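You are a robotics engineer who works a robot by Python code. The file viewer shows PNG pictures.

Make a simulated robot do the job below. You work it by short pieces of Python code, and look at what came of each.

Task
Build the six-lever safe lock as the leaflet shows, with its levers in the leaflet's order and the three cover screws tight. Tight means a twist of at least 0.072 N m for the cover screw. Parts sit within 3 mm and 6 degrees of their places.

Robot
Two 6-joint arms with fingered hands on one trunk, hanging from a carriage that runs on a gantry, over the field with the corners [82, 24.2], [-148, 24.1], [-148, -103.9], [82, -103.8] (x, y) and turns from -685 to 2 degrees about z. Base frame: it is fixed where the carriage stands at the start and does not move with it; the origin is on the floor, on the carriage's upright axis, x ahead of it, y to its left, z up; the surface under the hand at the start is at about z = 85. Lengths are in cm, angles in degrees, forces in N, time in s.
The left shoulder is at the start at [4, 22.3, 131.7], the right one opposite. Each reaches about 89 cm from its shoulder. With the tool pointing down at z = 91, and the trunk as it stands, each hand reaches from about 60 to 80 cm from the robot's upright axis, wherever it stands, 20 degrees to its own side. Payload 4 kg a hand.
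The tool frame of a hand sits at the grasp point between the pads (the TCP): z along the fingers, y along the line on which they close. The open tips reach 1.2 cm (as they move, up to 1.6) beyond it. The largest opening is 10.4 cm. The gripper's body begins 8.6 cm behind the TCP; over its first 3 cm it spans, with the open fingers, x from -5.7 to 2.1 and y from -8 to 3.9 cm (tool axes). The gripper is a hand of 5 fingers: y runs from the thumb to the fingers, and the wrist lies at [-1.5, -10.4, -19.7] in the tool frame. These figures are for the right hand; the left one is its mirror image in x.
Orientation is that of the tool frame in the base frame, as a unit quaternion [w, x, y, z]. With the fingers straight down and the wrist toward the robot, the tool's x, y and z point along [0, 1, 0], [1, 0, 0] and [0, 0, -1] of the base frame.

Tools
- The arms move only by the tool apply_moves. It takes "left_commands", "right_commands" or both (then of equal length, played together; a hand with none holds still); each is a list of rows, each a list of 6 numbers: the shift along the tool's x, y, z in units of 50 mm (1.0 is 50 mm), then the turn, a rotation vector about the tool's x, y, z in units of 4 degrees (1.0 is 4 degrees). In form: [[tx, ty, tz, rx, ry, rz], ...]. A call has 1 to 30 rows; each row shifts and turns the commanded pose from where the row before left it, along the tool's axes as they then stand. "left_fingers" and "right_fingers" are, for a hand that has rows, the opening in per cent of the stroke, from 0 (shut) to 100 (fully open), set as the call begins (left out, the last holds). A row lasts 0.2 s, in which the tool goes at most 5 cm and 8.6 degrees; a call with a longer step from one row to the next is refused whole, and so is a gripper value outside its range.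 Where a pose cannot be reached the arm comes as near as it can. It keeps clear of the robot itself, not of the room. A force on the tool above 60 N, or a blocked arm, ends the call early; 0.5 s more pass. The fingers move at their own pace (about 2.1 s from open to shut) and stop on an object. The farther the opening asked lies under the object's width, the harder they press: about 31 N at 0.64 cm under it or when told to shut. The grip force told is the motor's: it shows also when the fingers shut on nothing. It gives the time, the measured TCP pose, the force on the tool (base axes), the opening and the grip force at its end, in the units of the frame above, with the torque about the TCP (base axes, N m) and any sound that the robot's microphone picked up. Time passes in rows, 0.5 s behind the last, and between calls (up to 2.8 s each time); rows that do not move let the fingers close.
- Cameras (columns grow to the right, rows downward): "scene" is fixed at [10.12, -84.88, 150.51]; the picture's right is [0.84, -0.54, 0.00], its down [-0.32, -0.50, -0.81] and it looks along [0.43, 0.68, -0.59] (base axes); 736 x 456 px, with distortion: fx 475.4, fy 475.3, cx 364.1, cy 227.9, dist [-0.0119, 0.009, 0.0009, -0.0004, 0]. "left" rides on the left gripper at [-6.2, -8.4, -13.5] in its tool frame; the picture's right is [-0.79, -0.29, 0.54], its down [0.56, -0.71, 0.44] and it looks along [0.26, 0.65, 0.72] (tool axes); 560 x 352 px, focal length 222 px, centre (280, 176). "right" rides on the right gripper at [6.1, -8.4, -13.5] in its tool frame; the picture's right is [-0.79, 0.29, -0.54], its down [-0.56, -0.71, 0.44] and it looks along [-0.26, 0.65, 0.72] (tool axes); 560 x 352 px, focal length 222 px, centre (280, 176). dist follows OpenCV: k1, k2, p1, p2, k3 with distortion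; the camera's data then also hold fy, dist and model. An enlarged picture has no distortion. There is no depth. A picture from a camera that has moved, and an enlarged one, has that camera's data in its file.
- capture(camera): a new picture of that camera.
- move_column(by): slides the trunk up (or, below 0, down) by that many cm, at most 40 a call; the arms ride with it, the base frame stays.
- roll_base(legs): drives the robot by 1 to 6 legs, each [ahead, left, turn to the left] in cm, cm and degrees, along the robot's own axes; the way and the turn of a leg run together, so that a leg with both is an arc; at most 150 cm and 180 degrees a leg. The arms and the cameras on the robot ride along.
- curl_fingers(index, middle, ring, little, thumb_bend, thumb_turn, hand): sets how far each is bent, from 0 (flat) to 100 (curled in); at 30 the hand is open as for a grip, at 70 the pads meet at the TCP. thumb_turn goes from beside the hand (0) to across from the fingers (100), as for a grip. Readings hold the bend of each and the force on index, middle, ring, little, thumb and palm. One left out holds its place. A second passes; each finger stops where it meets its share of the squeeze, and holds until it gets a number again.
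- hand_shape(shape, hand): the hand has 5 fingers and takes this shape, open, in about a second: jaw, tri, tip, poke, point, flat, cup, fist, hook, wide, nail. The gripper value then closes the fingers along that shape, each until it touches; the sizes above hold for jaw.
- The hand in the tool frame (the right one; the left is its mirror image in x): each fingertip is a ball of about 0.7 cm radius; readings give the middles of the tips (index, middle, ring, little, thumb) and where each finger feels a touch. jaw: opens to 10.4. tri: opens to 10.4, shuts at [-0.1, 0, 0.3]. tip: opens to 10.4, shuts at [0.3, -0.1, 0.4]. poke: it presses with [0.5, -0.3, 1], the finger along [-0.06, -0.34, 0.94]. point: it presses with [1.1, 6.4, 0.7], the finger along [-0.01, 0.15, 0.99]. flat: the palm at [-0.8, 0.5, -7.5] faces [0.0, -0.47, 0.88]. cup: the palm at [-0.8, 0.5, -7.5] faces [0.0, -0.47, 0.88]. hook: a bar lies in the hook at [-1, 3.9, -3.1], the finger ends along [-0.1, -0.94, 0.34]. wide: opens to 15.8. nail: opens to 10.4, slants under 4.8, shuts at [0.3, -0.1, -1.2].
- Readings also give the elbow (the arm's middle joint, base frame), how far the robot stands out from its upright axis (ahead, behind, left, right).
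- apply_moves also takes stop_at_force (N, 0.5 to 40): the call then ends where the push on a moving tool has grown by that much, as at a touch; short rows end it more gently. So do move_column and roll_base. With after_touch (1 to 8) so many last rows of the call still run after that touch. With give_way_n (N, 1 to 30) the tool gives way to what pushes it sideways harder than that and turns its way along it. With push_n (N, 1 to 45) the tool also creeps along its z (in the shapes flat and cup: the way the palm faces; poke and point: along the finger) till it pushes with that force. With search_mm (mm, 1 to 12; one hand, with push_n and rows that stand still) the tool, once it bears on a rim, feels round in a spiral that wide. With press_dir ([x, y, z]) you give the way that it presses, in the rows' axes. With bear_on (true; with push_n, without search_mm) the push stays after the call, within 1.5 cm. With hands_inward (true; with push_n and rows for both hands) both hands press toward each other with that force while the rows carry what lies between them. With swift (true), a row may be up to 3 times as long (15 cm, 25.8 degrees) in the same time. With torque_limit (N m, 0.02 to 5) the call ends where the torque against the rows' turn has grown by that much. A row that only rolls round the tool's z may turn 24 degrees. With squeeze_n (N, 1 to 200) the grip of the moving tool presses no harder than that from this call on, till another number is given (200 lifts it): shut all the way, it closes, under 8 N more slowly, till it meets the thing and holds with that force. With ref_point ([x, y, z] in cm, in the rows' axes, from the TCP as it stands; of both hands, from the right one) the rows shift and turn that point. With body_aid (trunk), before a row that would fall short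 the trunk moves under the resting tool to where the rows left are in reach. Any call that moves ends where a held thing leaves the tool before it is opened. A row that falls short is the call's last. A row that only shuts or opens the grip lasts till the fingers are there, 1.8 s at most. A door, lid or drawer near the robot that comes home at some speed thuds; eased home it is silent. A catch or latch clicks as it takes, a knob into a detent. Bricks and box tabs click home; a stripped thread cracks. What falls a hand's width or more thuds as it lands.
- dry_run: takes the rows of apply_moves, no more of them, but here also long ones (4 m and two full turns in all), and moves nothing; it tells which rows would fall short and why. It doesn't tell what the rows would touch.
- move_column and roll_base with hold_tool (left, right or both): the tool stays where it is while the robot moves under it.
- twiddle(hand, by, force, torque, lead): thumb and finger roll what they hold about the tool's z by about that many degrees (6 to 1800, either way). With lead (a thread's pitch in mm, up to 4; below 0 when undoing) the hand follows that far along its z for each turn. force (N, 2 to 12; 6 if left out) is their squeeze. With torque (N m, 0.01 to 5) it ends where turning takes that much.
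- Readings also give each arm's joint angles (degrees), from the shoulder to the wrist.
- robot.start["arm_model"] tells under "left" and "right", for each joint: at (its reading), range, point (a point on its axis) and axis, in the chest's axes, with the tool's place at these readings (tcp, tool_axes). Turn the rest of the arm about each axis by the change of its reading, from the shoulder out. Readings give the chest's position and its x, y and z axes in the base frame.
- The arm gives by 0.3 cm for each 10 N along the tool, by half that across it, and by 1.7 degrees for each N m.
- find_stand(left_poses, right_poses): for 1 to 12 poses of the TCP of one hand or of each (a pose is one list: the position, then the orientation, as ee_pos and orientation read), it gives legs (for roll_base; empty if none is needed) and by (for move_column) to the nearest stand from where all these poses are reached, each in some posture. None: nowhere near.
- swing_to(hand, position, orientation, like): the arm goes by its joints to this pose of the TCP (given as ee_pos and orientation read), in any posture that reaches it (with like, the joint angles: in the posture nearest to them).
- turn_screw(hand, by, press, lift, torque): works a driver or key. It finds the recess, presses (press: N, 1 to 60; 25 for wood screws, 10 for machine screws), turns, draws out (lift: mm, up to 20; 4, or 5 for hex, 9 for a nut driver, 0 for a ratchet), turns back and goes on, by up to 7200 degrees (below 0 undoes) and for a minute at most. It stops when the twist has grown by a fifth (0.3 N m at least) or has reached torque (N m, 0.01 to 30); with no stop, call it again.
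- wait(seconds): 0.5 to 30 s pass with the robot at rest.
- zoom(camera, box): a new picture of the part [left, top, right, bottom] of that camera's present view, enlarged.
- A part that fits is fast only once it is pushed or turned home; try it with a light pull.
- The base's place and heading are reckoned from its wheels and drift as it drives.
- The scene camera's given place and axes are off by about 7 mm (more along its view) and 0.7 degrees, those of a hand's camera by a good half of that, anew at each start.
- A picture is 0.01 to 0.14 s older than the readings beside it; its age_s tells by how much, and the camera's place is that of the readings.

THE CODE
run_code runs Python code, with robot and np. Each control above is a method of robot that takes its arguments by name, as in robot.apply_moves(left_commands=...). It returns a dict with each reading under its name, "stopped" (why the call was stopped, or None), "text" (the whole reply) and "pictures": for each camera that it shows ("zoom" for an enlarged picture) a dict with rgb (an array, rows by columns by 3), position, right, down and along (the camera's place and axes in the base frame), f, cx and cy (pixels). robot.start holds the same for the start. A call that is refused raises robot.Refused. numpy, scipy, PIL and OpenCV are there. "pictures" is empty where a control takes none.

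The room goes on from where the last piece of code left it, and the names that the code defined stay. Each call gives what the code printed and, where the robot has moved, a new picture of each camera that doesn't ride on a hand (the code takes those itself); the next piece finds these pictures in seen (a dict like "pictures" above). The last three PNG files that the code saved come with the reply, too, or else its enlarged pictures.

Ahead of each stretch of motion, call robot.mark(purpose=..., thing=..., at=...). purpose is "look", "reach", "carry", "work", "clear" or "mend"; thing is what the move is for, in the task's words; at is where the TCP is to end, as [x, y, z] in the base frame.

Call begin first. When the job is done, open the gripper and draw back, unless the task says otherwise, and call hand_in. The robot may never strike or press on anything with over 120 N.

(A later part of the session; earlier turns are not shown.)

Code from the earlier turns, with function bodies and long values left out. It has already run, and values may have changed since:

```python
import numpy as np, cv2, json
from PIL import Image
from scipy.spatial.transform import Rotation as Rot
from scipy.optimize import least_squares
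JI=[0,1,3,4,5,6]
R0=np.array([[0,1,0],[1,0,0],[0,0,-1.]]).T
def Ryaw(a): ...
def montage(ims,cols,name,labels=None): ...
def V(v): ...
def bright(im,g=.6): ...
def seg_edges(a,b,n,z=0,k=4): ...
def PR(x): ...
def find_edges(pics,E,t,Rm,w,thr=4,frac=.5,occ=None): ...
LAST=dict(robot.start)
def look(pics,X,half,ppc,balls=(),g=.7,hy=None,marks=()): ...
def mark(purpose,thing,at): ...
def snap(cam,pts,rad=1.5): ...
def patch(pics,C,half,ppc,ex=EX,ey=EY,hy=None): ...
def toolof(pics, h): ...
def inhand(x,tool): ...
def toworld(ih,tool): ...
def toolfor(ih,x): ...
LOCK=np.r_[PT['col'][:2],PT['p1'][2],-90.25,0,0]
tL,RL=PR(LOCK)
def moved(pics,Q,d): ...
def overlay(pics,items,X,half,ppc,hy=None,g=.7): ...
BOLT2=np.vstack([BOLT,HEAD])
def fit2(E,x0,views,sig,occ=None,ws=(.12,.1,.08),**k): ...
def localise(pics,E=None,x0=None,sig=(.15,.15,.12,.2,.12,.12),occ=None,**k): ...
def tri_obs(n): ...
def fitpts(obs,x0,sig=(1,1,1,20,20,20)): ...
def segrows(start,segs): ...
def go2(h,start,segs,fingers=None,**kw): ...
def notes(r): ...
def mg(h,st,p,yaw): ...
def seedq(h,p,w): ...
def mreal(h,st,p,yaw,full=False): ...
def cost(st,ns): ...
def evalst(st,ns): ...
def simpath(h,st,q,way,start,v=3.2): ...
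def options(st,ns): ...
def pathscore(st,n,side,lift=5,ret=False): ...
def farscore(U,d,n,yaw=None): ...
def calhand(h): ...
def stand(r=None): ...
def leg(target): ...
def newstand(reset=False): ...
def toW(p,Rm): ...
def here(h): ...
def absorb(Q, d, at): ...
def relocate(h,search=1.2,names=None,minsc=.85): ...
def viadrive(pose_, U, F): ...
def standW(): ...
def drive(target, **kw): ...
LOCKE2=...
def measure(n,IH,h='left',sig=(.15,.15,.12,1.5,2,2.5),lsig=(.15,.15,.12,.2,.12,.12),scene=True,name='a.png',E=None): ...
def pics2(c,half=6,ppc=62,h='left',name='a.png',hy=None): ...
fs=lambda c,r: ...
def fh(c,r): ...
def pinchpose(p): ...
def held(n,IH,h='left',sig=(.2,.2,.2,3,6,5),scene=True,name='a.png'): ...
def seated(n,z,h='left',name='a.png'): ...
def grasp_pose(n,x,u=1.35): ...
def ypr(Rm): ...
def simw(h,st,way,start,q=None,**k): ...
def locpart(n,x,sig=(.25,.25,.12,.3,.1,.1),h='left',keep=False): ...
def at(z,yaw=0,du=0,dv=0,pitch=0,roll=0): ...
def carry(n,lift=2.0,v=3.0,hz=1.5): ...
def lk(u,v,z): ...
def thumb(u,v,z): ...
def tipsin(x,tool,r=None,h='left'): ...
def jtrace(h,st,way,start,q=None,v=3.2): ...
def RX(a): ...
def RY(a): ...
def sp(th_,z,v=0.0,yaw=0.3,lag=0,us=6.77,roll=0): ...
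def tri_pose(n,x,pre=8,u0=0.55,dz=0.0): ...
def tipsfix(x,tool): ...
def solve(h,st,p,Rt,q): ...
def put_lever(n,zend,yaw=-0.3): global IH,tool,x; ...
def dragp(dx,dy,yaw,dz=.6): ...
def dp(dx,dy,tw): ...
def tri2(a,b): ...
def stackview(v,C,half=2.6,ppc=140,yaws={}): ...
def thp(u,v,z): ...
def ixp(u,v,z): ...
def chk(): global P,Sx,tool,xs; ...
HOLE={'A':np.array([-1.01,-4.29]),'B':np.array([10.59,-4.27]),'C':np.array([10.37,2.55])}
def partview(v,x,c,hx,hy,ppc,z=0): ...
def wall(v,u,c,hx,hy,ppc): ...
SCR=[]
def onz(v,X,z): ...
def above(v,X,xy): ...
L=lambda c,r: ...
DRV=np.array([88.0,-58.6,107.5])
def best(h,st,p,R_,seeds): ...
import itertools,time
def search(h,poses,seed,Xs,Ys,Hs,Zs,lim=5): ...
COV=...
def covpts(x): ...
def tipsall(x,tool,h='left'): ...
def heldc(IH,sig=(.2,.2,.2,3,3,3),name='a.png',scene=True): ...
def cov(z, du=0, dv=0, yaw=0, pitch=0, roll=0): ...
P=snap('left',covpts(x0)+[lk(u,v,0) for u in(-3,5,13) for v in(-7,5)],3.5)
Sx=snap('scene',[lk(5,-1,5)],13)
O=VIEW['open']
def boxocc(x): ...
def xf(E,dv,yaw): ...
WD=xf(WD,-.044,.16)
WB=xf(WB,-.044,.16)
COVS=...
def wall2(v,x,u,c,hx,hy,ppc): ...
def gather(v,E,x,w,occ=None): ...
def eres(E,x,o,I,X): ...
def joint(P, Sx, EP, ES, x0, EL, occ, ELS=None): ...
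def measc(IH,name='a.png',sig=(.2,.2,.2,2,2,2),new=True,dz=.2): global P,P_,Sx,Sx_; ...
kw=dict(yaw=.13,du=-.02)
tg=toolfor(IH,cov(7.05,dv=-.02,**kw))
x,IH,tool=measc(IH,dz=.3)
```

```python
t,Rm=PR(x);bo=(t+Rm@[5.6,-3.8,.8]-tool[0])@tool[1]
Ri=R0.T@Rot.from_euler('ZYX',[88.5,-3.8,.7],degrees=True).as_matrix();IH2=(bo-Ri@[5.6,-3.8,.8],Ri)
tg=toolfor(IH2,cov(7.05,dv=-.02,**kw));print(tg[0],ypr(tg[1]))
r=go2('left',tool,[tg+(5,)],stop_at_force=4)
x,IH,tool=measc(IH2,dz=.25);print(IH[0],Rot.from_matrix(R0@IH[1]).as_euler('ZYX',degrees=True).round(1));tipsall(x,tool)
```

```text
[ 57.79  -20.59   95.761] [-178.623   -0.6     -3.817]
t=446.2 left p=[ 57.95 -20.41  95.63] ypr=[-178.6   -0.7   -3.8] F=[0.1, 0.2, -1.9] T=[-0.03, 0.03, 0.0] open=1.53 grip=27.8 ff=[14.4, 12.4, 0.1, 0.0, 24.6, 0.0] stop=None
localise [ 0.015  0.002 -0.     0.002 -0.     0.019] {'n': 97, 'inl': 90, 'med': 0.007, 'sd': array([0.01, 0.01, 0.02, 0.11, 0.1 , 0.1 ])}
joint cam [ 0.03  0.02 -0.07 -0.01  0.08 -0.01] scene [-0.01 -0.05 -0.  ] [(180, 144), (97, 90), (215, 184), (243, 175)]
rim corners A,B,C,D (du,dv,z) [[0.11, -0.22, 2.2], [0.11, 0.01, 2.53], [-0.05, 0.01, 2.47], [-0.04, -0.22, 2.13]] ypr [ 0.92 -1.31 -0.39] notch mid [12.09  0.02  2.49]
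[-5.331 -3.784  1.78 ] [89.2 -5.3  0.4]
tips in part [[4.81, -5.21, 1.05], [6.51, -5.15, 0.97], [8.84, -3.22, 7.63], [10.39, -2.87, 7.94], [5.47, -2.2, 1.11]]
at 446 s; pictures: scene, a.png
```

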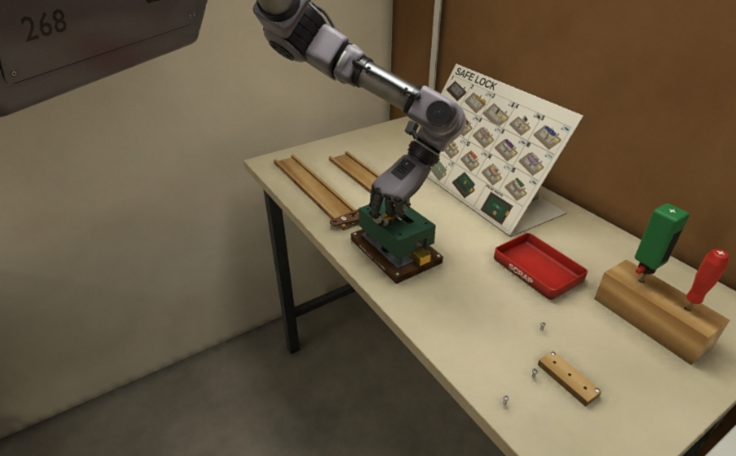

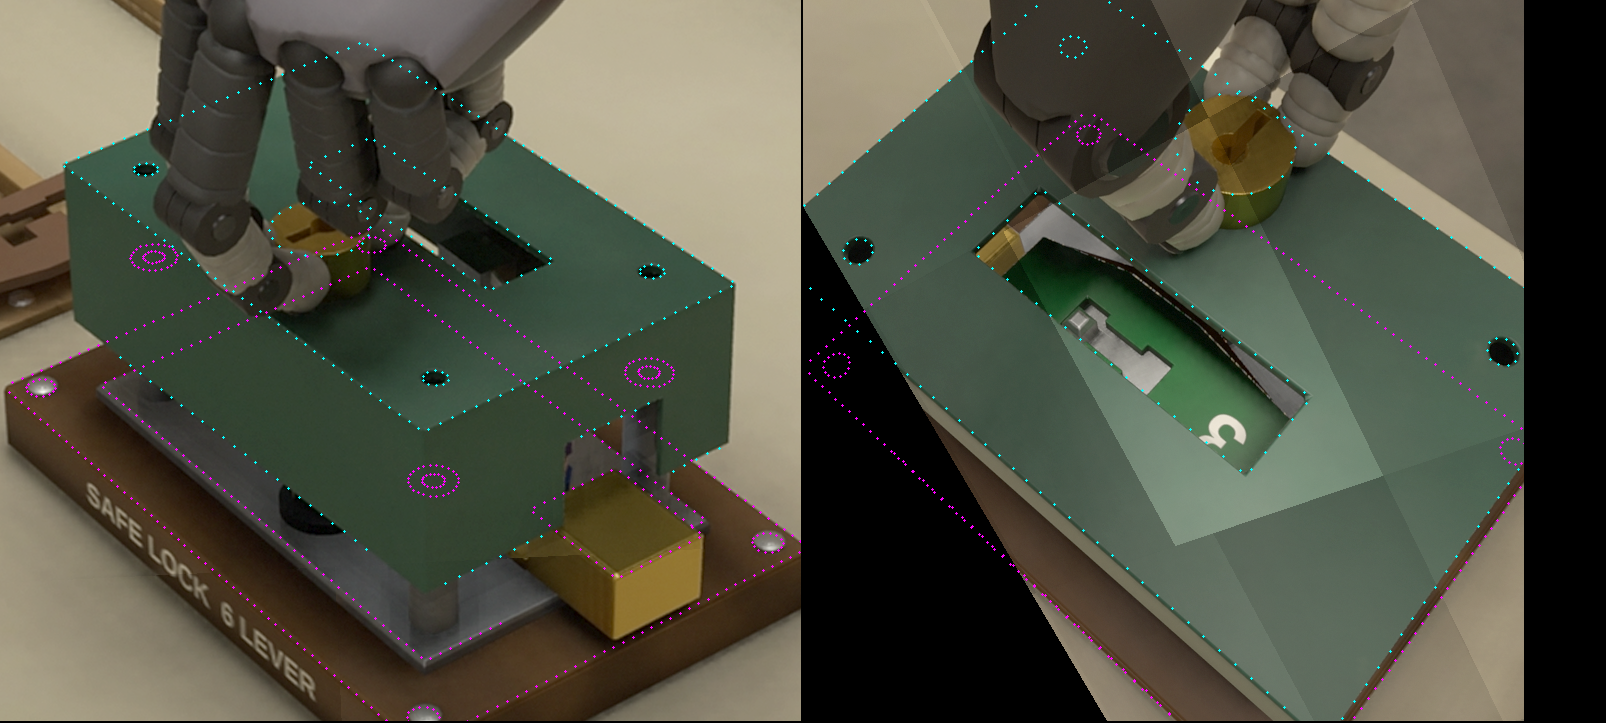

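```python
mark('carry','cover',toolfor(IH,cov(4.4))[0])
r=go2('left',tool,[toolfor(IH,cov(6.95,dv=-.05,**kw))+(2,),toolfor(IH,cov(6.3,dv=-.05,**kw))+(3,)],stop_at_force=1.8)
x,IH,tool=measc(IH,dz=.2);print(IH[0],Rot.from_matrix(R0@IH[1]).as_euler('ZYX',degrees=True).round(1))
Image.fromarray(wall2(Sx,x,12.05,(-1,-3),5.5,3.6,110)).save('b.png')
```

```text
t=447.7 left p=[ 57.67 -20.47  94.69] ypr=[-179.4   -0.3   -4.9] F=[-0.6, 1.0, -1.8] T=[-0.01, 0.07, 0.02] open=1.53 grip=28.1 ff=[14.5, 12.5, 0.0, 0.0, 24.6, 0.0] stop=None
localise [-0.006  0.172  0.001  0.026  0.002  0.018] {'n': 100, 'inl': 92, 'med': 0.008, 'sd': array([0.01, 0.01, 0.02, 0.11, 0.1 , 0.1 ])}
joint cam [ 0.04  0.01 -0.07 -0.01  0.1  -0.01] scene [-0.   -0.06 -0.02] [(179, 143), (97, 90), (207, 171), (224, 177)]
rim corners A,B,C,D (du,dv,z) [[0.1, -0.12, 1.42], [0.1, -0.07, 1.54], [0.07, -0.07, 1.53], [0.07, -0.12, 1.41]] ypr [ 0.21 -0.49 -0.04] notch mid [12.16 -0.06  1.53]
[-5.332 -3.78   1.793] [89.3 -5.5  0.5]
at 448 s; pictures: scene, a.png, b.png
```

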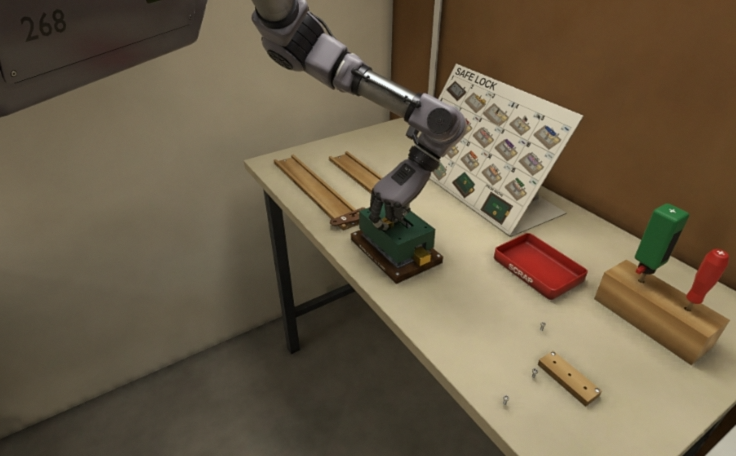

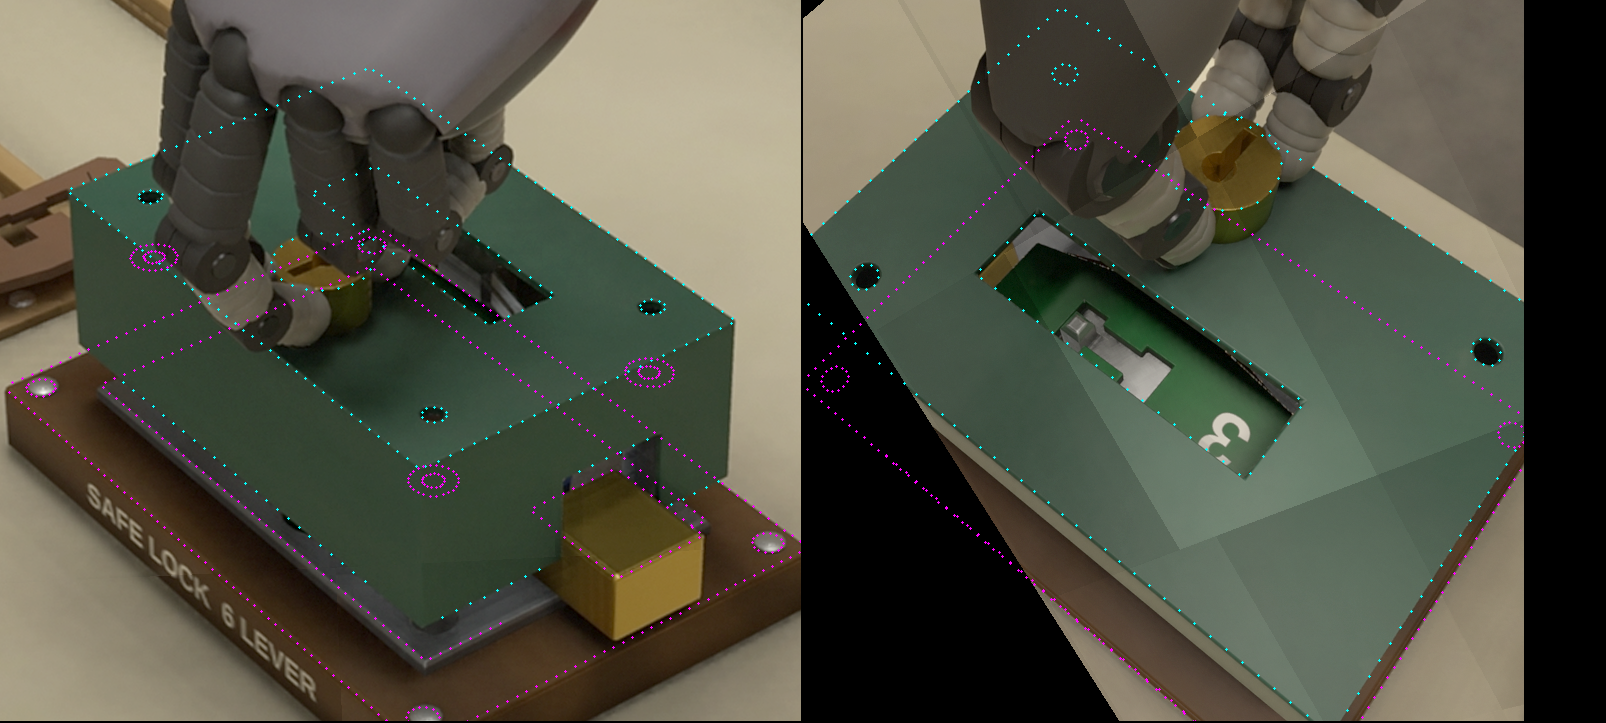

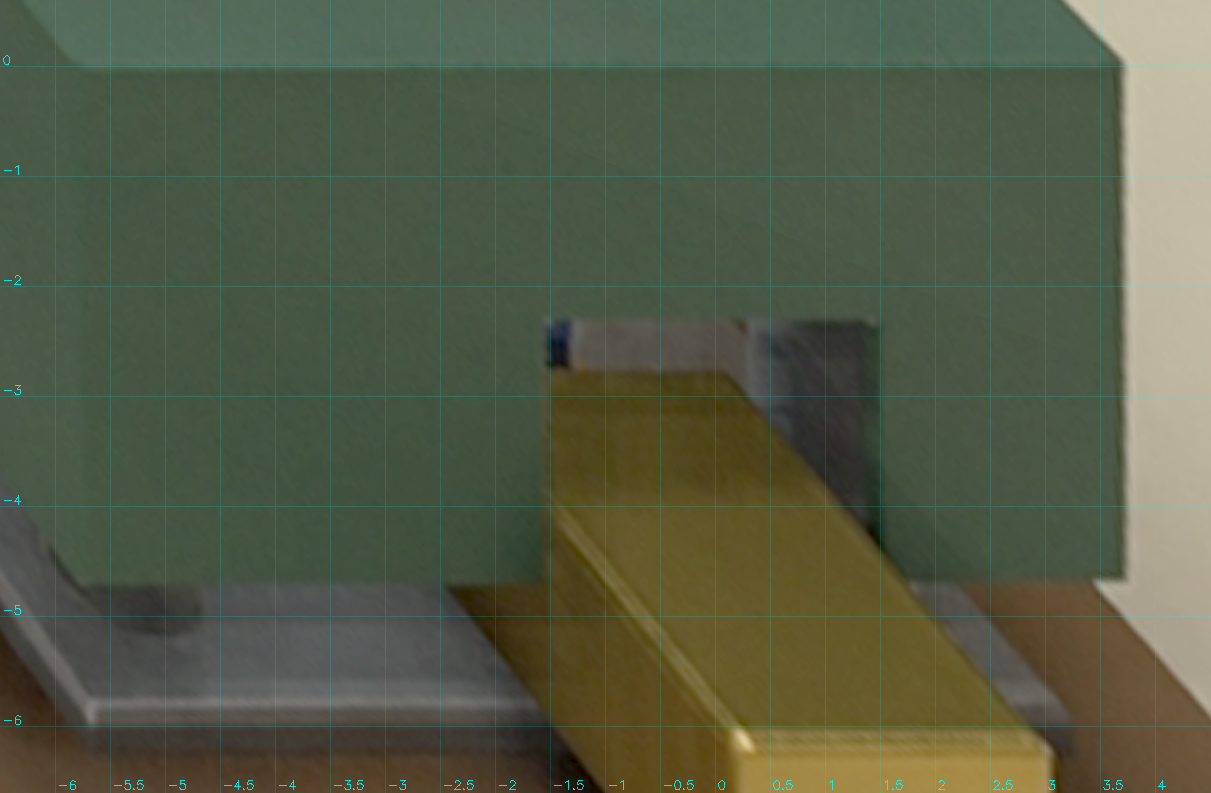

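```python
kw=dict(yaw=.13,du=-.03)
r=go2('left',tool,[toolfor(IH,cov(4.98,dv=-.015,**kw))+(4,)],stop_at_force=1.8)
x,IH,tool=measc(IH,dz=.2);print(IH[0],Rot.from_matrix(R0@IH[1]).as_euler('ZYX',degrees=True).round(1))
```

```text
t=448.9 left p=[ 57.87 -20.49  93.46] ypr=[-179.6   -0.2   -5.3] F=[-1.0, -0.4, -2.8] T=[0.02, 0.09, -0.05] open=1.53 grip=28.8 ff=[14.5, 13.0, 0.1, 0.1, 24.4, 0.0] stop=None
localise [0.073 0.025 0.001 0.045 0.002 0.015] {'n': 101, 'inl': 91, 'med': 0.006, 'sd': array([0.01, 0.01, 0.02, 0.1 , 0.1 , 0.1 ])}
joint cam [ 0.05 -0.03 -0.    0.01  0.13  0.05] scene [ 0.01 -0.06 -0.02] [(180, 144), (100, 92), (210, 168), (163, 121)]
rim corners A,B,C,D (du,dv,z) [[0.01, 0.11, 0.26], [0.01, -0.01, 0.31], [0.09, -0.01, 0.28], [0.09, 0.11, 0.23]] ypr [-0.47 -0.17 -0.18] notch mid [12.14 -0.    0.29]
[-5.278 -3.845  1.801] [88.6 -5.5  0.3]
at 449 s; pictures: scene, a.png
```

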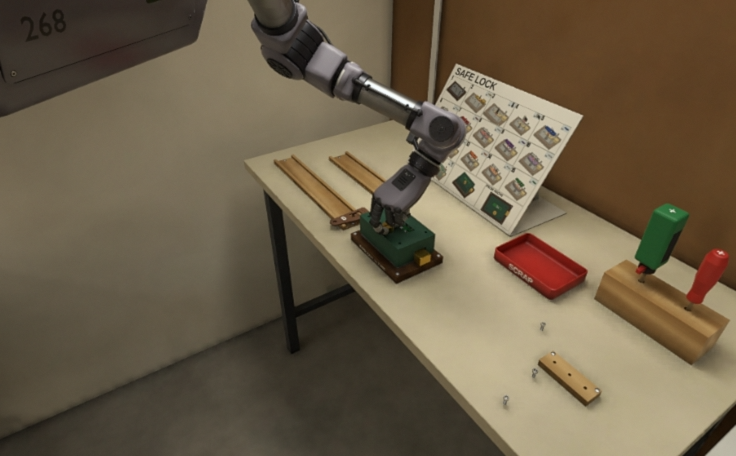

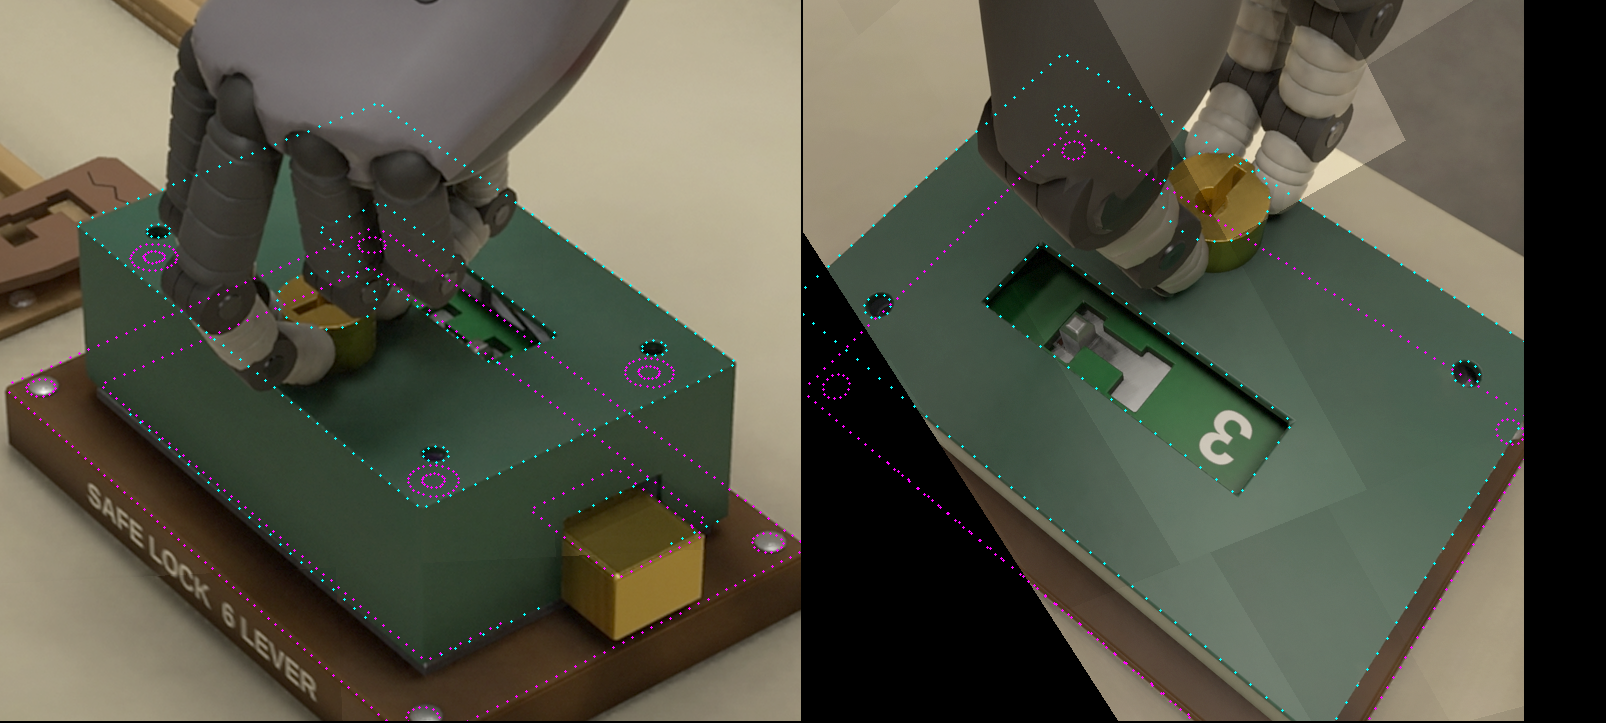

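```python
kw=dict(yaw=.13,du=-.02)
r=go2('left',tool,[toolfor(IH,cov(4.8,dv=-.02,**kw))+(1,),toolfor(IH,cov(4.25,dv=-.02,**kw))+(3,)],stop_at_force=2.5)
x,IH,tool=measc(IH,dz=.2);print(IH[0],Rot.from_matrix(R0@IH[1]).as_euler('ZYX',degrees=True).round(1))
t,Rm=PR(x);print({k:((t+Rm@np.r_[HOLE[k],0]-tL)@RL-np.r_[HOLE[k],0]).round(2).tolist() for k in 'ABC'})
```

```text
t=449.9 left p=[ 57.83 -20.46  93.47] ypr=[-179.     0.1   -5.8] F=[0.2, 0.3, -2.2] T=[-0.02, 0.09, -0.01] open=1.56 grip=28.2 ff=[14.4, 13.1, 0.0, 0.0, 24.4, 0.0] stop=stopped in row 3 (left hand): the force on the tool changed by as much as was asked; the commanded pose now lies on the row's line, as far along as the tool got
stopped in row 3 (left hand): the force on the tool changed by as much as was asked; the commanded pose now lies on the row's line, as far along as the tool got
localise [-0.012  0.061  0.001  0.001  0.002  0.015] {'n': 99, 'inl': 89, 'med': 0.007, 'sd': array([0.01, 0.01, 0.02, 0.11, 0.1 , 0.1 ])}
joint cam [ 0.06 -0.03  0.12  0.05  0.14  0.  ] scene [ 0.01 -0.05 -0.02] [(178, 142), (99, 90), (199, 172), (169, 134)]
rim corners A,B,C,D (du,dv,z) [[-0.02, -0.02, 0.21], [-0.02, -0.01, 0.21], [-0.02, -0.01, 0.18], [-0.02, -0.02, 0.18]] ypr [ 0.03  0.   -0.17] notch mid [12.06 -0.    0.19]
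[-5.277 -3.839  1.831] [88.6 -5.8  0.1]
{'A': [0.01, 0.02, 4.9], 'B': [0.01, 0.03, 4.9], 'C': [0.01, 0.03, 4.88]}
at 450 s; pictures: scene, a.png
```

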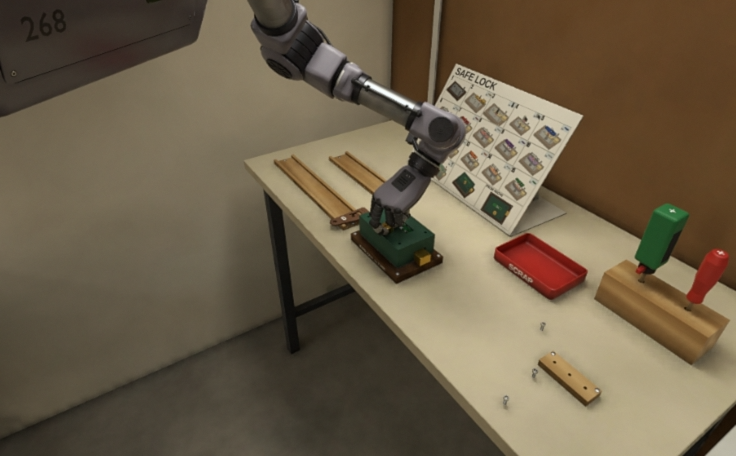

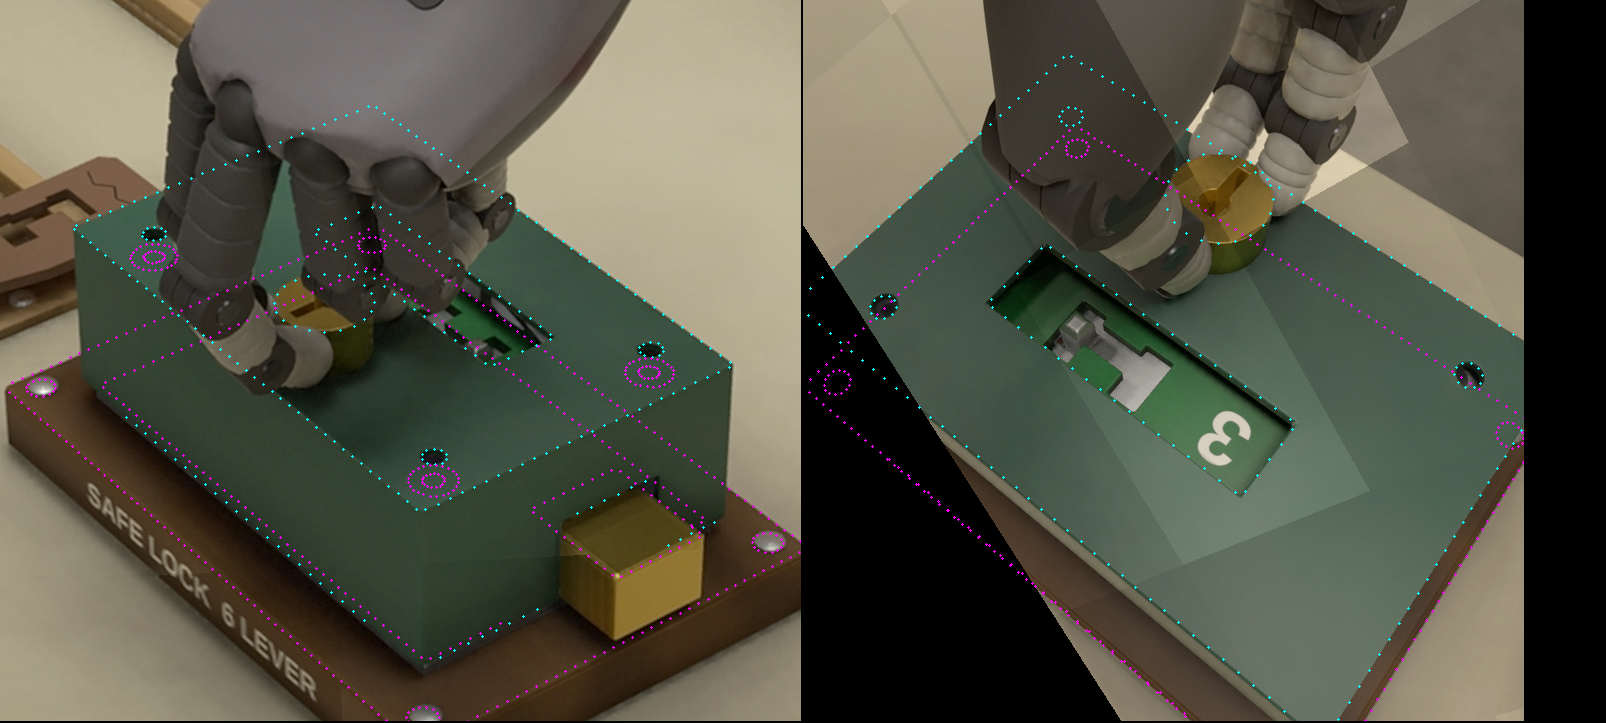

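```python
r=go2('left',tool,[toolfor(IH,cov(4.36,dv=-.01,du=-.01,yaw=.13))+(6,),toolfor(IH,cov(4.36,dv=-.01,du=-.01,yaw=.13))+(2,)],stop_at_force=8)
print([l for l in LAST['text'].split('\n') if 'touch' in l or 'mean' in l or 'sound' in l])
x,IH,tool=measc(IH,dz=.25);print(IH[0],Rot.from_matrix(R0@IH[1]).as_euler('ZYX',degrees=True).round(1))
t,Rm=PR(x);print({k:((t+Rm@np.r_[HOLE[k],0]-tL)@RL-np.r_[HOLE[k],0]).round(2).tolist() for k in 'ABC'})
```

```text
t=451.7 left p=[ 57.75 -20.55  93.08] ypr=[-179.    -0.1   -5.5] F=[-2.9, -2.1, 2.6] T=[-0.07, 0.08, -0.02] open=1.56 grip=27.8 ff=[14.8, 14.4, 0.0, 0.0, 24.6, 0.0] stop=None
['left_mean force: [-2.16, -1.74, 3.06]', 'left_touch: [[-0.52, 1.09, 0.38], [0.74, 1.1, 0.62], -, -, [0.08, -1.11, 0.17]]', 'right_mean force: [-0.26, -0.12, 0.14]']
localise [ 0.016  0.09  -0.001 -0.018 -0.002  0.023] {'n': 102, 'inl': 92, 'med': 0.011, 'sd': array([0.01, 0.01, 0.02, 0.11, 0.1 , 0.1 ])}
joint cam [ 0.06  0.   -0.15  0.04  0.12  0.08] scene [ 0.01 -0.06 -0.02] [(178, 147), (100, 89), (211, 163), (164, 128)]
rim corners A,B,C,D (du,dv,z) [[0.07, -0.05, -0.09], [0.07, 0.01, -0.14], [0.03, 0.01, -0.17], [0.03, -0.05, -0.13]] ypr [ 0.22  0.18 -0.2 ] notch mid [12.13  0.02 -0.16]
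[-5.294 -3.831  1.77 ] [88.9 -5.5  0.1]
{'A': [0.11, 0.0, 4.6], 'B': [0.11, 0.05, 4.56], 'C': [0.08, 0.05, 4.54]}
at 452 s; pictures: scene, a.png
```

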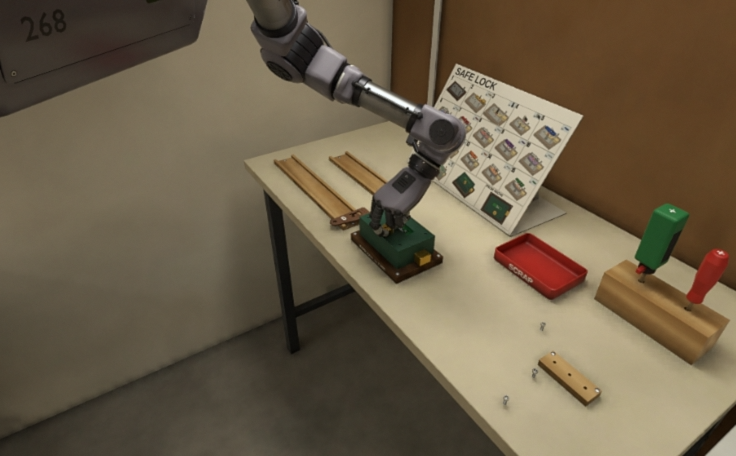

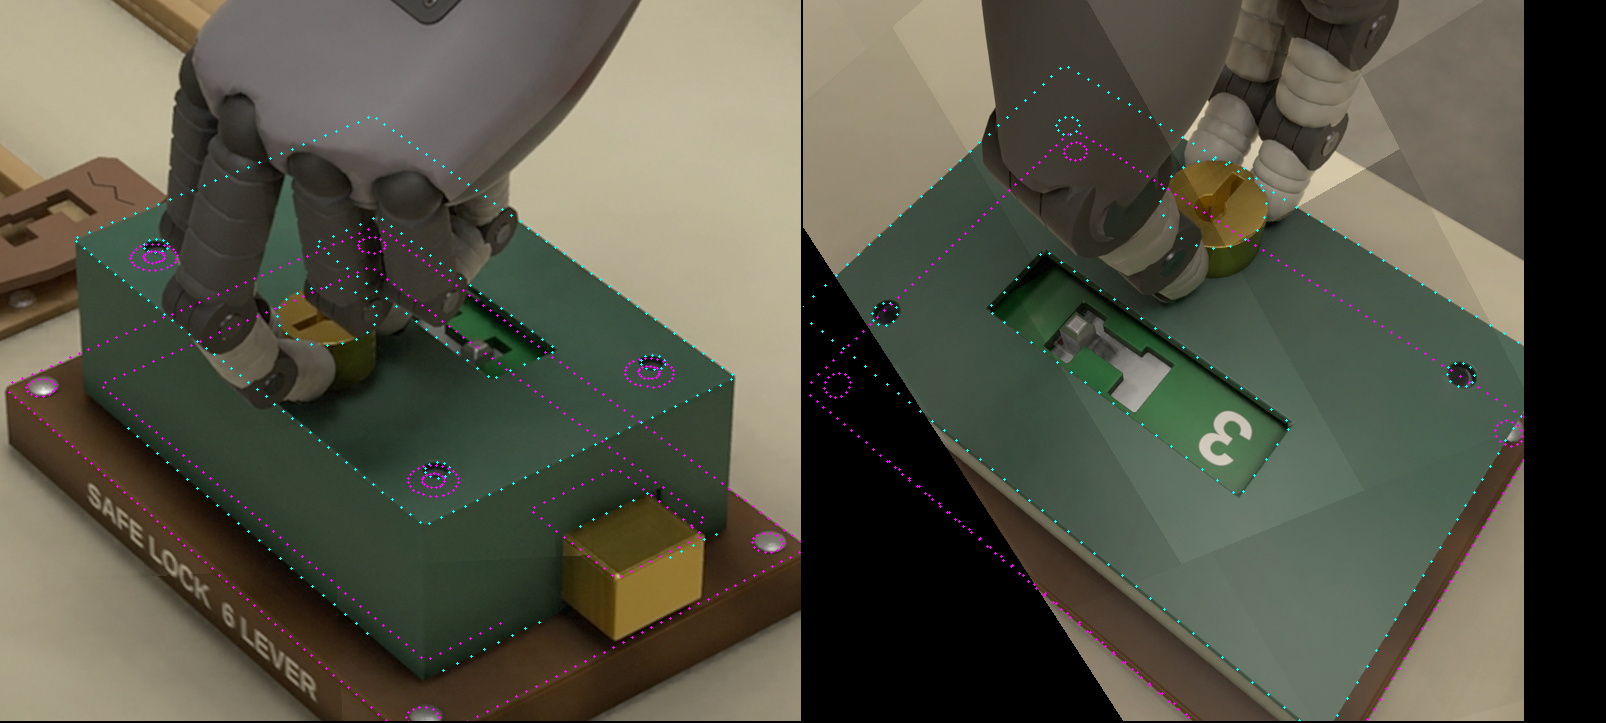

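```python
t,Rm=PR(x)
C=t+Rm@[3.5,-1.02,-.3];a=bright(patch(P,C,1.5,200,Rm[:,0],-Rm[:,2],1.0),.5).copy()
for k,zz in enumerate(np.arange(0,-.61,-.1)):
    r_=int(round(200+(-.3-zz)*200));cv2.line(a,(0,r_),(40,r_),(0,255,255),1);cv2.putText(a,f'{zz:.1f}',(42,r_+4),0,.4,(0,255,255),1)
ims=[a]+[look(P,t+Rm@np.r_[HOLE[k],0],.7,280,g=.4) for k in 'AC']+[look(Sx,t+Rm@[12.05,0,-2.6],2,100,g=.5),look(Sx,t+Rm@[12.05,-5.8,-4.6],2,100,g=.45),look(Sx,t+Rm@[-2.5,-5.8,-4.6],2,100,g=.45)]
montage(ims,3,'a.png')
```

```text
at 452 s; pictures: a.png
```

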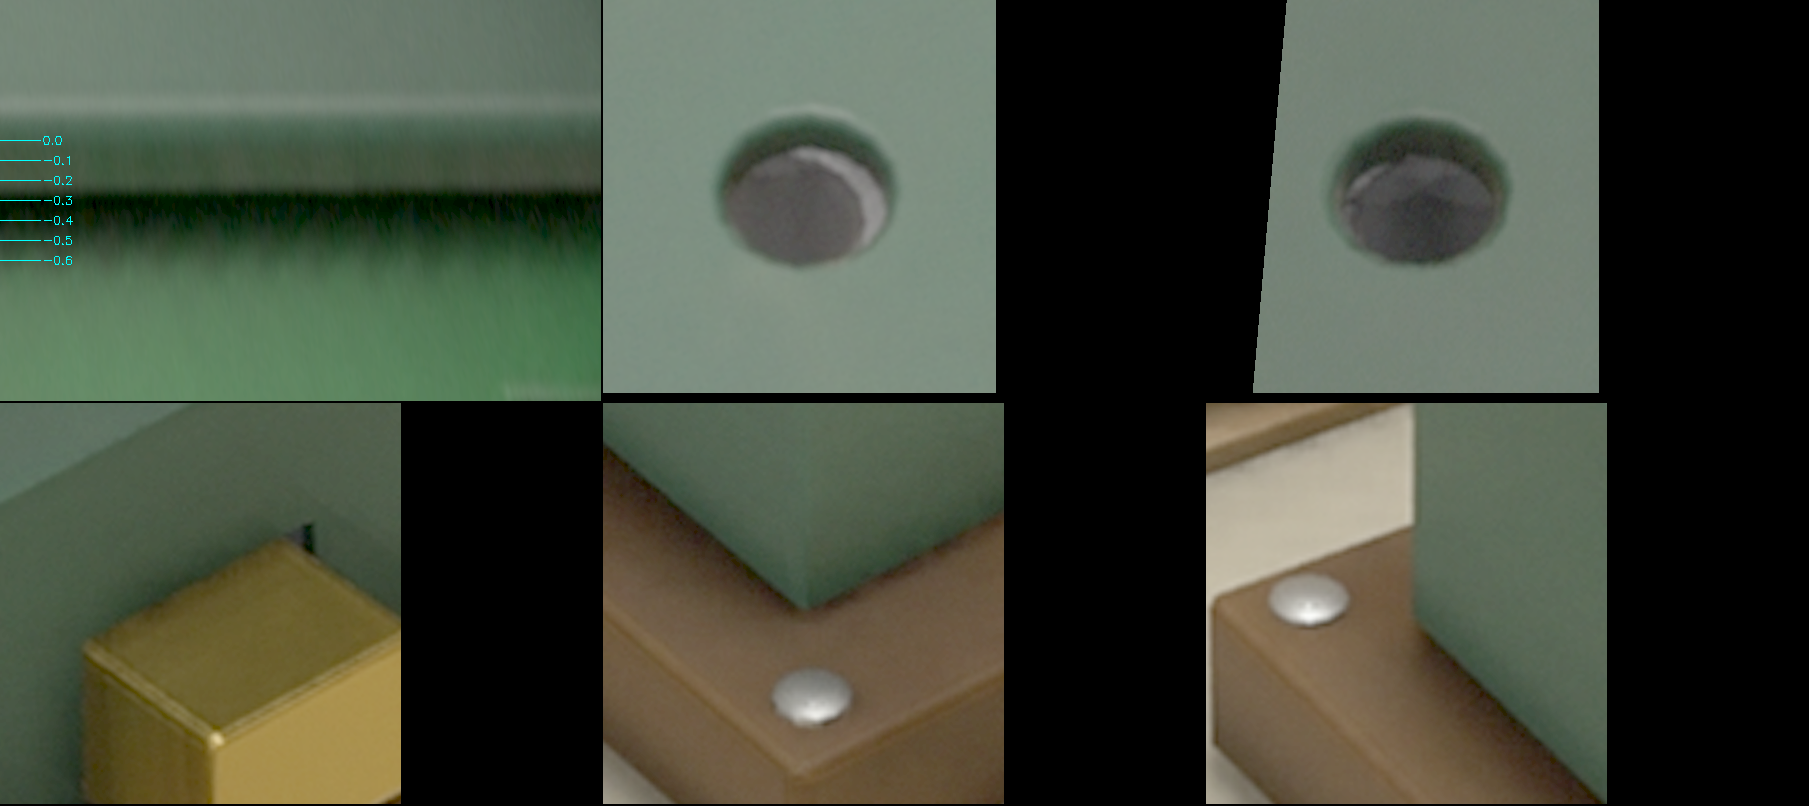

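```python
xCov=x.copy()
HW={k:lk(*HOLE[k],4.52) for k in 'ABC'}
def bestyaw(st,ps,yaws):
    o=[]
    for yw in yaws:
        q=np.array([-5,11,90,10,-60,-(yw-st[2])]);m=99
        for p in ps:
            q,m1=solve('right',st,p,Ryaw(yw),q);m=min(m,m1)
            if m<0:break
        o.append((round(m),yw))
    return max(o)
t0=time.time();res=[]
for X,Y,Hd,Z in itertools.product((8,14,20,26),(-18,-11,-4,3),(0,-12),(152,)):
    st=np.array([X,Y,Hd,Z],float);ms=[]
    for ps,yaws in [([HW['A']+[0,0,1.5],HW['A']+[0,0,5]],(0,30,60)),([SCR[1]+[0,0,.2],SCR[1]+[0,0,5]],(-40,0)),([SCR[2]+[0,0,.2],SCR[2]+[0,0,5]],(-30,0)),([DRV-[0,0,3],DRV+[0,0,6]],(0,)),([HW['A']+[0,0,17],HW['A']+[0,0,20]],(0,30,60))]:
        ms.append(bestyaw(st,ps,yaws))
        if ms[-1][0]<0:break
    res.append((len(ms),min(a[0] for a in ms),st.tolist(),ms))
print(time.time()-t0)
for a in sorted(res,key=lambda a:(-a[0],-a[1]))[:14]:print(a)
```

```text
2.455629587173462
(4, -9, [20.0, 3.0, 0.0, 152.0], [(8, 60), (49, 0), (33, -30), (-9, 0)])
(4, -9, [26.0, 3.0, 0.0, 152.0], [(8, 60), (37, 0), (43, 0), (-9, 0)])
(3, -9, [8.0, 3.0, 0.0, 152.0], [(9, 60), (26, -40), (-9, 0)])
(3, -9, [14.0, 3.0, 0.0, 152.0], [(9, 60), (42, -40), (-9, 0)])
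(1, -1, [8.0, -4.0, 0.0, 152.0], [(-1, 60)])
(1, -1, [8.0, 3.0, -12.0, 152.0], [(-1, 60)])
(1, -2, [14.0, -4.0, 0.0, 152.0], [(-2, 60)])
(1, -3, [14.0, 3.0, -12.0, 152.0], [(-3, 60)])
(1, -3, [20.0, 3.0, -12.0, 152.0], [(-3, 60)])
(1, -3, [26.0, 3.0, -12.0, 152.0], [(-3, 60)])
(1, -4, [20.0, -4.0, 0.0, 152.0], [(-4, 60)])
(1, -6, [26.0, -4.0, 0.0, 152.0], [(-6, 60)])
(1, -8, [8.0, -11.0, 0.0, 152.0], [(-8, 60)])
(1, -8, [8.0, -4.0, -12.0, 152.0], [(-8, 60)])
at 452 s; pictures: none, as the robot has not moved
```

```python
def bestyaw(st,ps,yaws,h='left'):
    o=[]
    for yw in yaws:
        q=np.array([-5,11,90,0,-60,(yw-st[2])]);m=99
        for p in ps:
            q,m1=solve(h,st,p,Ryaw(yw),q);m=min(m,m1)
            if m<0:break
        o.append((round(m),yw))
    return max(o)
TG=[([SCR[1]+[0,0,.2],SCR[1]+[0,0,5]],(-90,-60,-30)),([DRV-[0,0,3],DRV+[0,0,6]],(0,-90)),([SCR[0]+[0,0,.2],SCR[0]+[0,0,5]],(-90,-60,-30)),([SCR[2]+[0,0,.2],SCR[2]+[0,0,5]],(-90,-60,-30))]
TG+=[([HW[k]+[0,0,1.5],HW[k]+[0,0,5]],(-30,0,30)) for k in 'ABC']+[([HW[k]+[0,0,17],HW[k]+[0,0,20]],(-30,0,30)) for k in 'ABC']
def ev(st,lim=0):
    ms=[]
    for ps,yaws in TG:
        ms.append(bestyaw(st,ps,yaws))
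        if ms[-1][0]<lim:break
    return (len(ms),min(a[0] for a in ms),list(st),ms)
print(ev(standW(),-99))
t0=time.time();res=[ev(np.array([X,Y,Hd,Z],float)) for X,Y,Hd,Z in itertools.product((8,13,18),(-44,-38,-32),(-50,-60,-70),(152,))]
print(time.time()-t0)
for a in sorted(res,key=lambda a:(-a[0],-a[1]))[:10]:print(a[0],a[1],np.array(a[2]),a[3])
```

```text
(10, -9, [np.float64(10.911438137398386), np.float64(-32.00677542742463), np.float64(-55.12137213692967), np.float64(152.02)], [(6, -90), (31, 0), (15, -90), (28, -90), (13, 30), (24, 0), (28, 30), (-9, 30), (5, 30), (9, 30)])
3.9846904277801514
8 -9 [  8. -38. -50. 152.] [(9, -90), (25, 0), (18, -90), (31, -90), (11, 30), (26, 30), (34, 30), (-9, 30)]
8 -9 [  8. -32. -60. 152.] [(14, -90), (26, 0), (22, -90), (35, -90), (8, 30), (26, 30), (34, 30), (-9, 30)]
8 -9 [ 13. -38. -50. 152.] [(3, -90), (26, 0), (13, -90), (26, -90), (8, 30), (19, 30), (29, 30), (-9, 30)]
8 -9 [ 13. -32. -60. 152.] [(7, -90), (32, 0), (17, -90), (30, -90), (6, 30), (18, 30), (29, 30), (-9, 30)]
8 -9 [ 18. -32. -60. 152.] [(0, -90), (37, -90), (12, -90), (26, -90), (4, 30), (14, 0), (21, 30), (-9, 30)]
5 -9 [  8. -44. -50. 152.] [(15, -90), (34, 0), (23, -90), (35, -90), (-9, 30)]
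5 -9 [  8. -44. -60. 152.] [(24, -90), (38, 0), (33, -90), (44, -90), (-9, 30)]
5 -9 [  8. -44. -70. 152.] [(32, -90), (43, 0), (40, -90), (39, -90), (-9, 30)]
5 -9 [  8. -38. -60. 152.] [(18, -90), (40, 0), (27, -90), (39, -90), (-9, 30)]
5 -9 [  8. -38. -70. 152.] [(27, -90), (38, 0), (36, -90), (49, -90), (-9, 30)]
at 452 s; pictures: none, as the robot has not moved
```

```python
st0=standW();yaws=list(range(-135,61,15));print('        ',' '.join(f'{y:4d}' for y in yaws))
def row(nm,ps,Z):
    st=st0.copy();st[3]=Z;print(f'{nm:4s}{Z:4.0f}',' '.join(f'{bestyaw(st,ps,(y,))[0]:4d}' for y in yaws))
for Z in(152,):
    for i in range(3):row('S%d'%i,[SCR[i]+[0,0,.2],SCR[i]+[0,0,5]],Z)
    for k in 'ABC':row(k,[HW[k]+[0,0,1.5],HW[k]+[0,0,5]],Z)
for Z in(157,162):
    row('drv',[DRV-[0,0,3],DRV+[0,0,6]],Z)
    for k in 'ABC':row('d'+k,[HW[k]+[0,0,17],HW[k]+[0,0,20]],Z)
```

```text
-135 -120 -105  -90  -75  -60  -45  -30  -15    0   15   30   45   60
S0   152   22   20   18   15   12    8    5    2    0   -1   -1    0   -9   -9
S1   152   12   11    9    6    2    0   -3   -5   -6   -7   -7   -6   -3   -9
S2   152   -9   -9   31   28   25   21   18   15   13   11   10   11   11   -9
A    152    5   -9   -9   -9   -9   -9   -9   -9   -9    3    8   13   18   22
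B    152   27   20   14   11   11   12   13   16   19   24   21   18   17   14
C    152   39   32   24   17   15   16   17   20   24   28   30   28   23   14
drv  157   -9   -9   -9   -9   -9   -9   20   23   16   -9   -9   -9   -9   -9
dA   157   -9   -9   -9   -9   -9   -9   -9   -9   -9   -9   -9   -9   -9    5
dB   157   -9   -9   -9   -9   -9   -9   -9   -9    7    9   11   13    7   -9
dC   157   -9   -9   -9   -9   -9   -9   -9   -9   -9   14   16   17    6   -9
drv  162   -9   -9   -9   -9   -9   -9   -9   -9   -9   -9   -9   -9   -9   -9
dA   162   -9   -9   -9   -9   -9   -9   -9   -9   -9   -9   -9    5   12   15
dB   162   10   -9   -9   -9   -9   -9    3    9   15   19   20   20   16    6
dC   162   28   16   -9   -9   -9   -9   -9    9   16   23   25   25   15    5
at 452 s; pictures: none, as the robot has not moved
```

```python
for yw in(-15,0,30,60):print(yw,solve('left',st0,HW['A']+[0,0,1.5],Ryaw(yw),np.array([-5,11,90,0,-60,yw+55])),solve('left',st0+[0,0,0,9],HW['A']+[0,0,18],Ryaw(yw),np.array([-5,11,90,0,-60,yw+55])))
TG=[([SCR[1]+[0,0,.2],SCR[1]+[0,0,5]],(-120,-90),152),([DRV-[0,0,3]],(0,),152),([HW['A']+[0,0,17],HW['A']+[0,0,20]],(0,20,40),162),([HW['A']+[0,0,1.5],HW['A']+[0,0,5]],(-15,10,35),152)]
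TG+=[([HW[k]+[0,0,17],HW[k]+[0,0,20]],(0,20),162) for k in 'BC']+[([HW['B']+[0,0,1.5],HW['B']+[0,0,5]],(-30,0),152)]
def ev(st,lim=0):
    ms=[]
    for ps,yaws,Z in TG:
        ms.append(bestyaw(np.r_[st,Z],ps,yaws))
        if ms[-1][0]<lim:break
    return (len(ms),min(a[0] for a in ms),list(st),ms)
t0=time.time();res=[ev(np.array([X,Y,Hd],float),4) for X,Y,Hd in itertools.product((0,3,6,9),(-40,-36,-32,-28),(-45,-50,-55,-60))]
print(time.time()-t0)
for a in sorted(res,key=lambda a:(-a[0],-a[1]))[:10]:print(a[0],a[1],np.array(a[2]),a[3])
```

```text
-15 (array([-60.712,  35.9  ,  99.603, -40.933, -29.274, 109.29 ]), np.float64(5.287823494109375)) (array([-66.   ,  76.209, 122.746, -48.263, -65.629, 152.775]), -9)
0 (array([-57.319,  30.495, 103.41 , -32.203, -41.558, 106.481]), np.float64(8.680741644394558)) (array([-66.   ,  51.151, 119.608, -30.233, -53.422, 125.522]), -9)
30 (array([-48.778,  23.495, 106.837, -22.902, -65.883, 113.45 ]), np.float64(17.222073612851226)) (array([-58.749,  35.395, 123.088, -16.402, -76.126, 120.201]), np.float64(7.250825655168846))
60 (array([-39.647,  21.927, 106.452, -12.419, -87.82 , 129.098]), np.float64(26.35343059407844)) (array([-47.178,  32.311, 122.946,  -4.054, -98.511, 135.076]), np.float64(16.48887605964819))
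3.4418835639953613
7 10 [  9. -32. -55.] [(13, -120), (15, 0), (10, 40), (16, 35), (22, 20), (28, 20), (25, 0)]
7 9 [  9. -36. -50.] [(11, -120), (22, 0), (9, 40), (16, 35), (22, 20), (28, 20), (25, 0)]
7 8 [  9. -40. -45.] [(9, -120), (25, 0), (8, 40), (16, 35), (22, 20), (29, 20), (24, 0)]
3 0 [  9. -32. -60.] [(17, -120), (33, 0), (0, 40)]
3 -9 [  3. -40. -60.] [(29, -120), (25, 0), (-9, 40)]
3 -9 [  6. -40. -50.] [(17, -120), (17, 0), (-9, 40)]
3 -9 [  6. -40. -55.] [(21, -120), (34, 0), (-9, 40)]
3 -9 [  6. -40. -60.] [(26, -120), (42, 0), (-9, 40)]
3 -9 [  6. -36. -55.] [(19, -120), (9, 0), (-9, 40)]
3 -9 [  6. -36. -60.] [(23, -120), (31, 0), (-9, 40)]
at 452 s; pictures: none, as the robot has not moved
```

```python
HP=np.array([(.33,0),(.39,-.03),(.435,-.09),(.45,-.17),(.45,-.42),(.43,-.45)]);SL=1.84;SR=.24
def screwE(o,x,head=True,shank=True,z0=-.8):
    t,Rm=PR(x);d=(t-o)@Rm;k=d[:2]/-d[2];E=[];a0=np.arctan2(d[1],d[0])
    if head:
        for a in a0+np.arange(20)*np.pi/10:
            n=np.array([np.cos(a),np.sin(a)]);i=np.argmax(HP[:,0]+HP[:,1]*(k@n));E.append(np.r_[HP[i,0]*n,HP[i,1],n,0])
    if shank:
        for s in(-1,1):
            n=np.array([np.cos(a0+s*np.pi/2),np.sin(a0+s*np.pi/2)])
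            for z in np.arange(-SL+.1,z0,.1):E.append(np.r_[SR*n,z,n,0])
        for a in a0+np.pi+np.linspace(-1.1,1.1,7):
            n=np.array([np.cos(a),np.sin(a)]);E.append(np.r_[(SR-.01)*n,-SL+.02,n,0])
    return np.array(E)
def fitscrew(views,x0,sig=(.15,.15,.15,.01,3,3),ws=(.15,.09,.06),**k):
    x0=np.array(x0,float);x=x0.copy()
    for w in ws:
        D=[]
        for v in views:
            E=screwE(v[0]['position'],x,**k);t,Rm=PR(x);f=find_edges(v,E,t,Rm,w,3,.7,None)
            if f:D.append((E,v[0]['position'],np.array([i for i,_ in f]),np.array([X for _,X in f])))
        raw=lambda x:np.concatenate([eres(E,x,o,I,X) for E,o,I,X in D])
        def res(x):
            r=raw(x)/max(.02,w/4);return np.r_[np.sign(r)*np.sqrt(np.log1p(r**2)),(x-x0)/sig]
        x=least_squares(res,x).x
    r=raw(x);return x,(len(r),int((abs(r)<.03).sum()))
def sview(v,x,half=1.6,ppc=110,c=None,marks=(),extra=[],hy=None):
    t,Rm=PR(x);return overlay(v,[(screwE(v[0]['position'],x),x)]+extra,t+Rm@[0,0,-.9] if c is None else c,half,ppc,hy=hy)
Ss=snap('scene',SCR,3);ims=[];SX=[]
for i in range(3):
    vs=[Ss,V('R1')]+([V('R0')] if i<2 else [])+([V('R2')] if i!=1 else [])
    xs,info=fitscrew(vs,np.r_[SCR[i],0,0,0],sig=(.1,.1,.1,.01,.5,.5));SX.append(xs);print(xs.round(2),info)
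    ims+=[sview(v,xs) for v in vs[:3]]
montage(ims,3,'a.png')
```

```text
[ 60.12 -59.41  86.91  -0.    -0.75  -0.24] (187, 163)
[ 52.4  -60.41  86.9   -0.    -0.76   0.23] (141, 128)
[ 69.36 -53.23  86.89  -0.    -0.36  -0.08] (141, 119)
at 452 s; pictures: a.png
```

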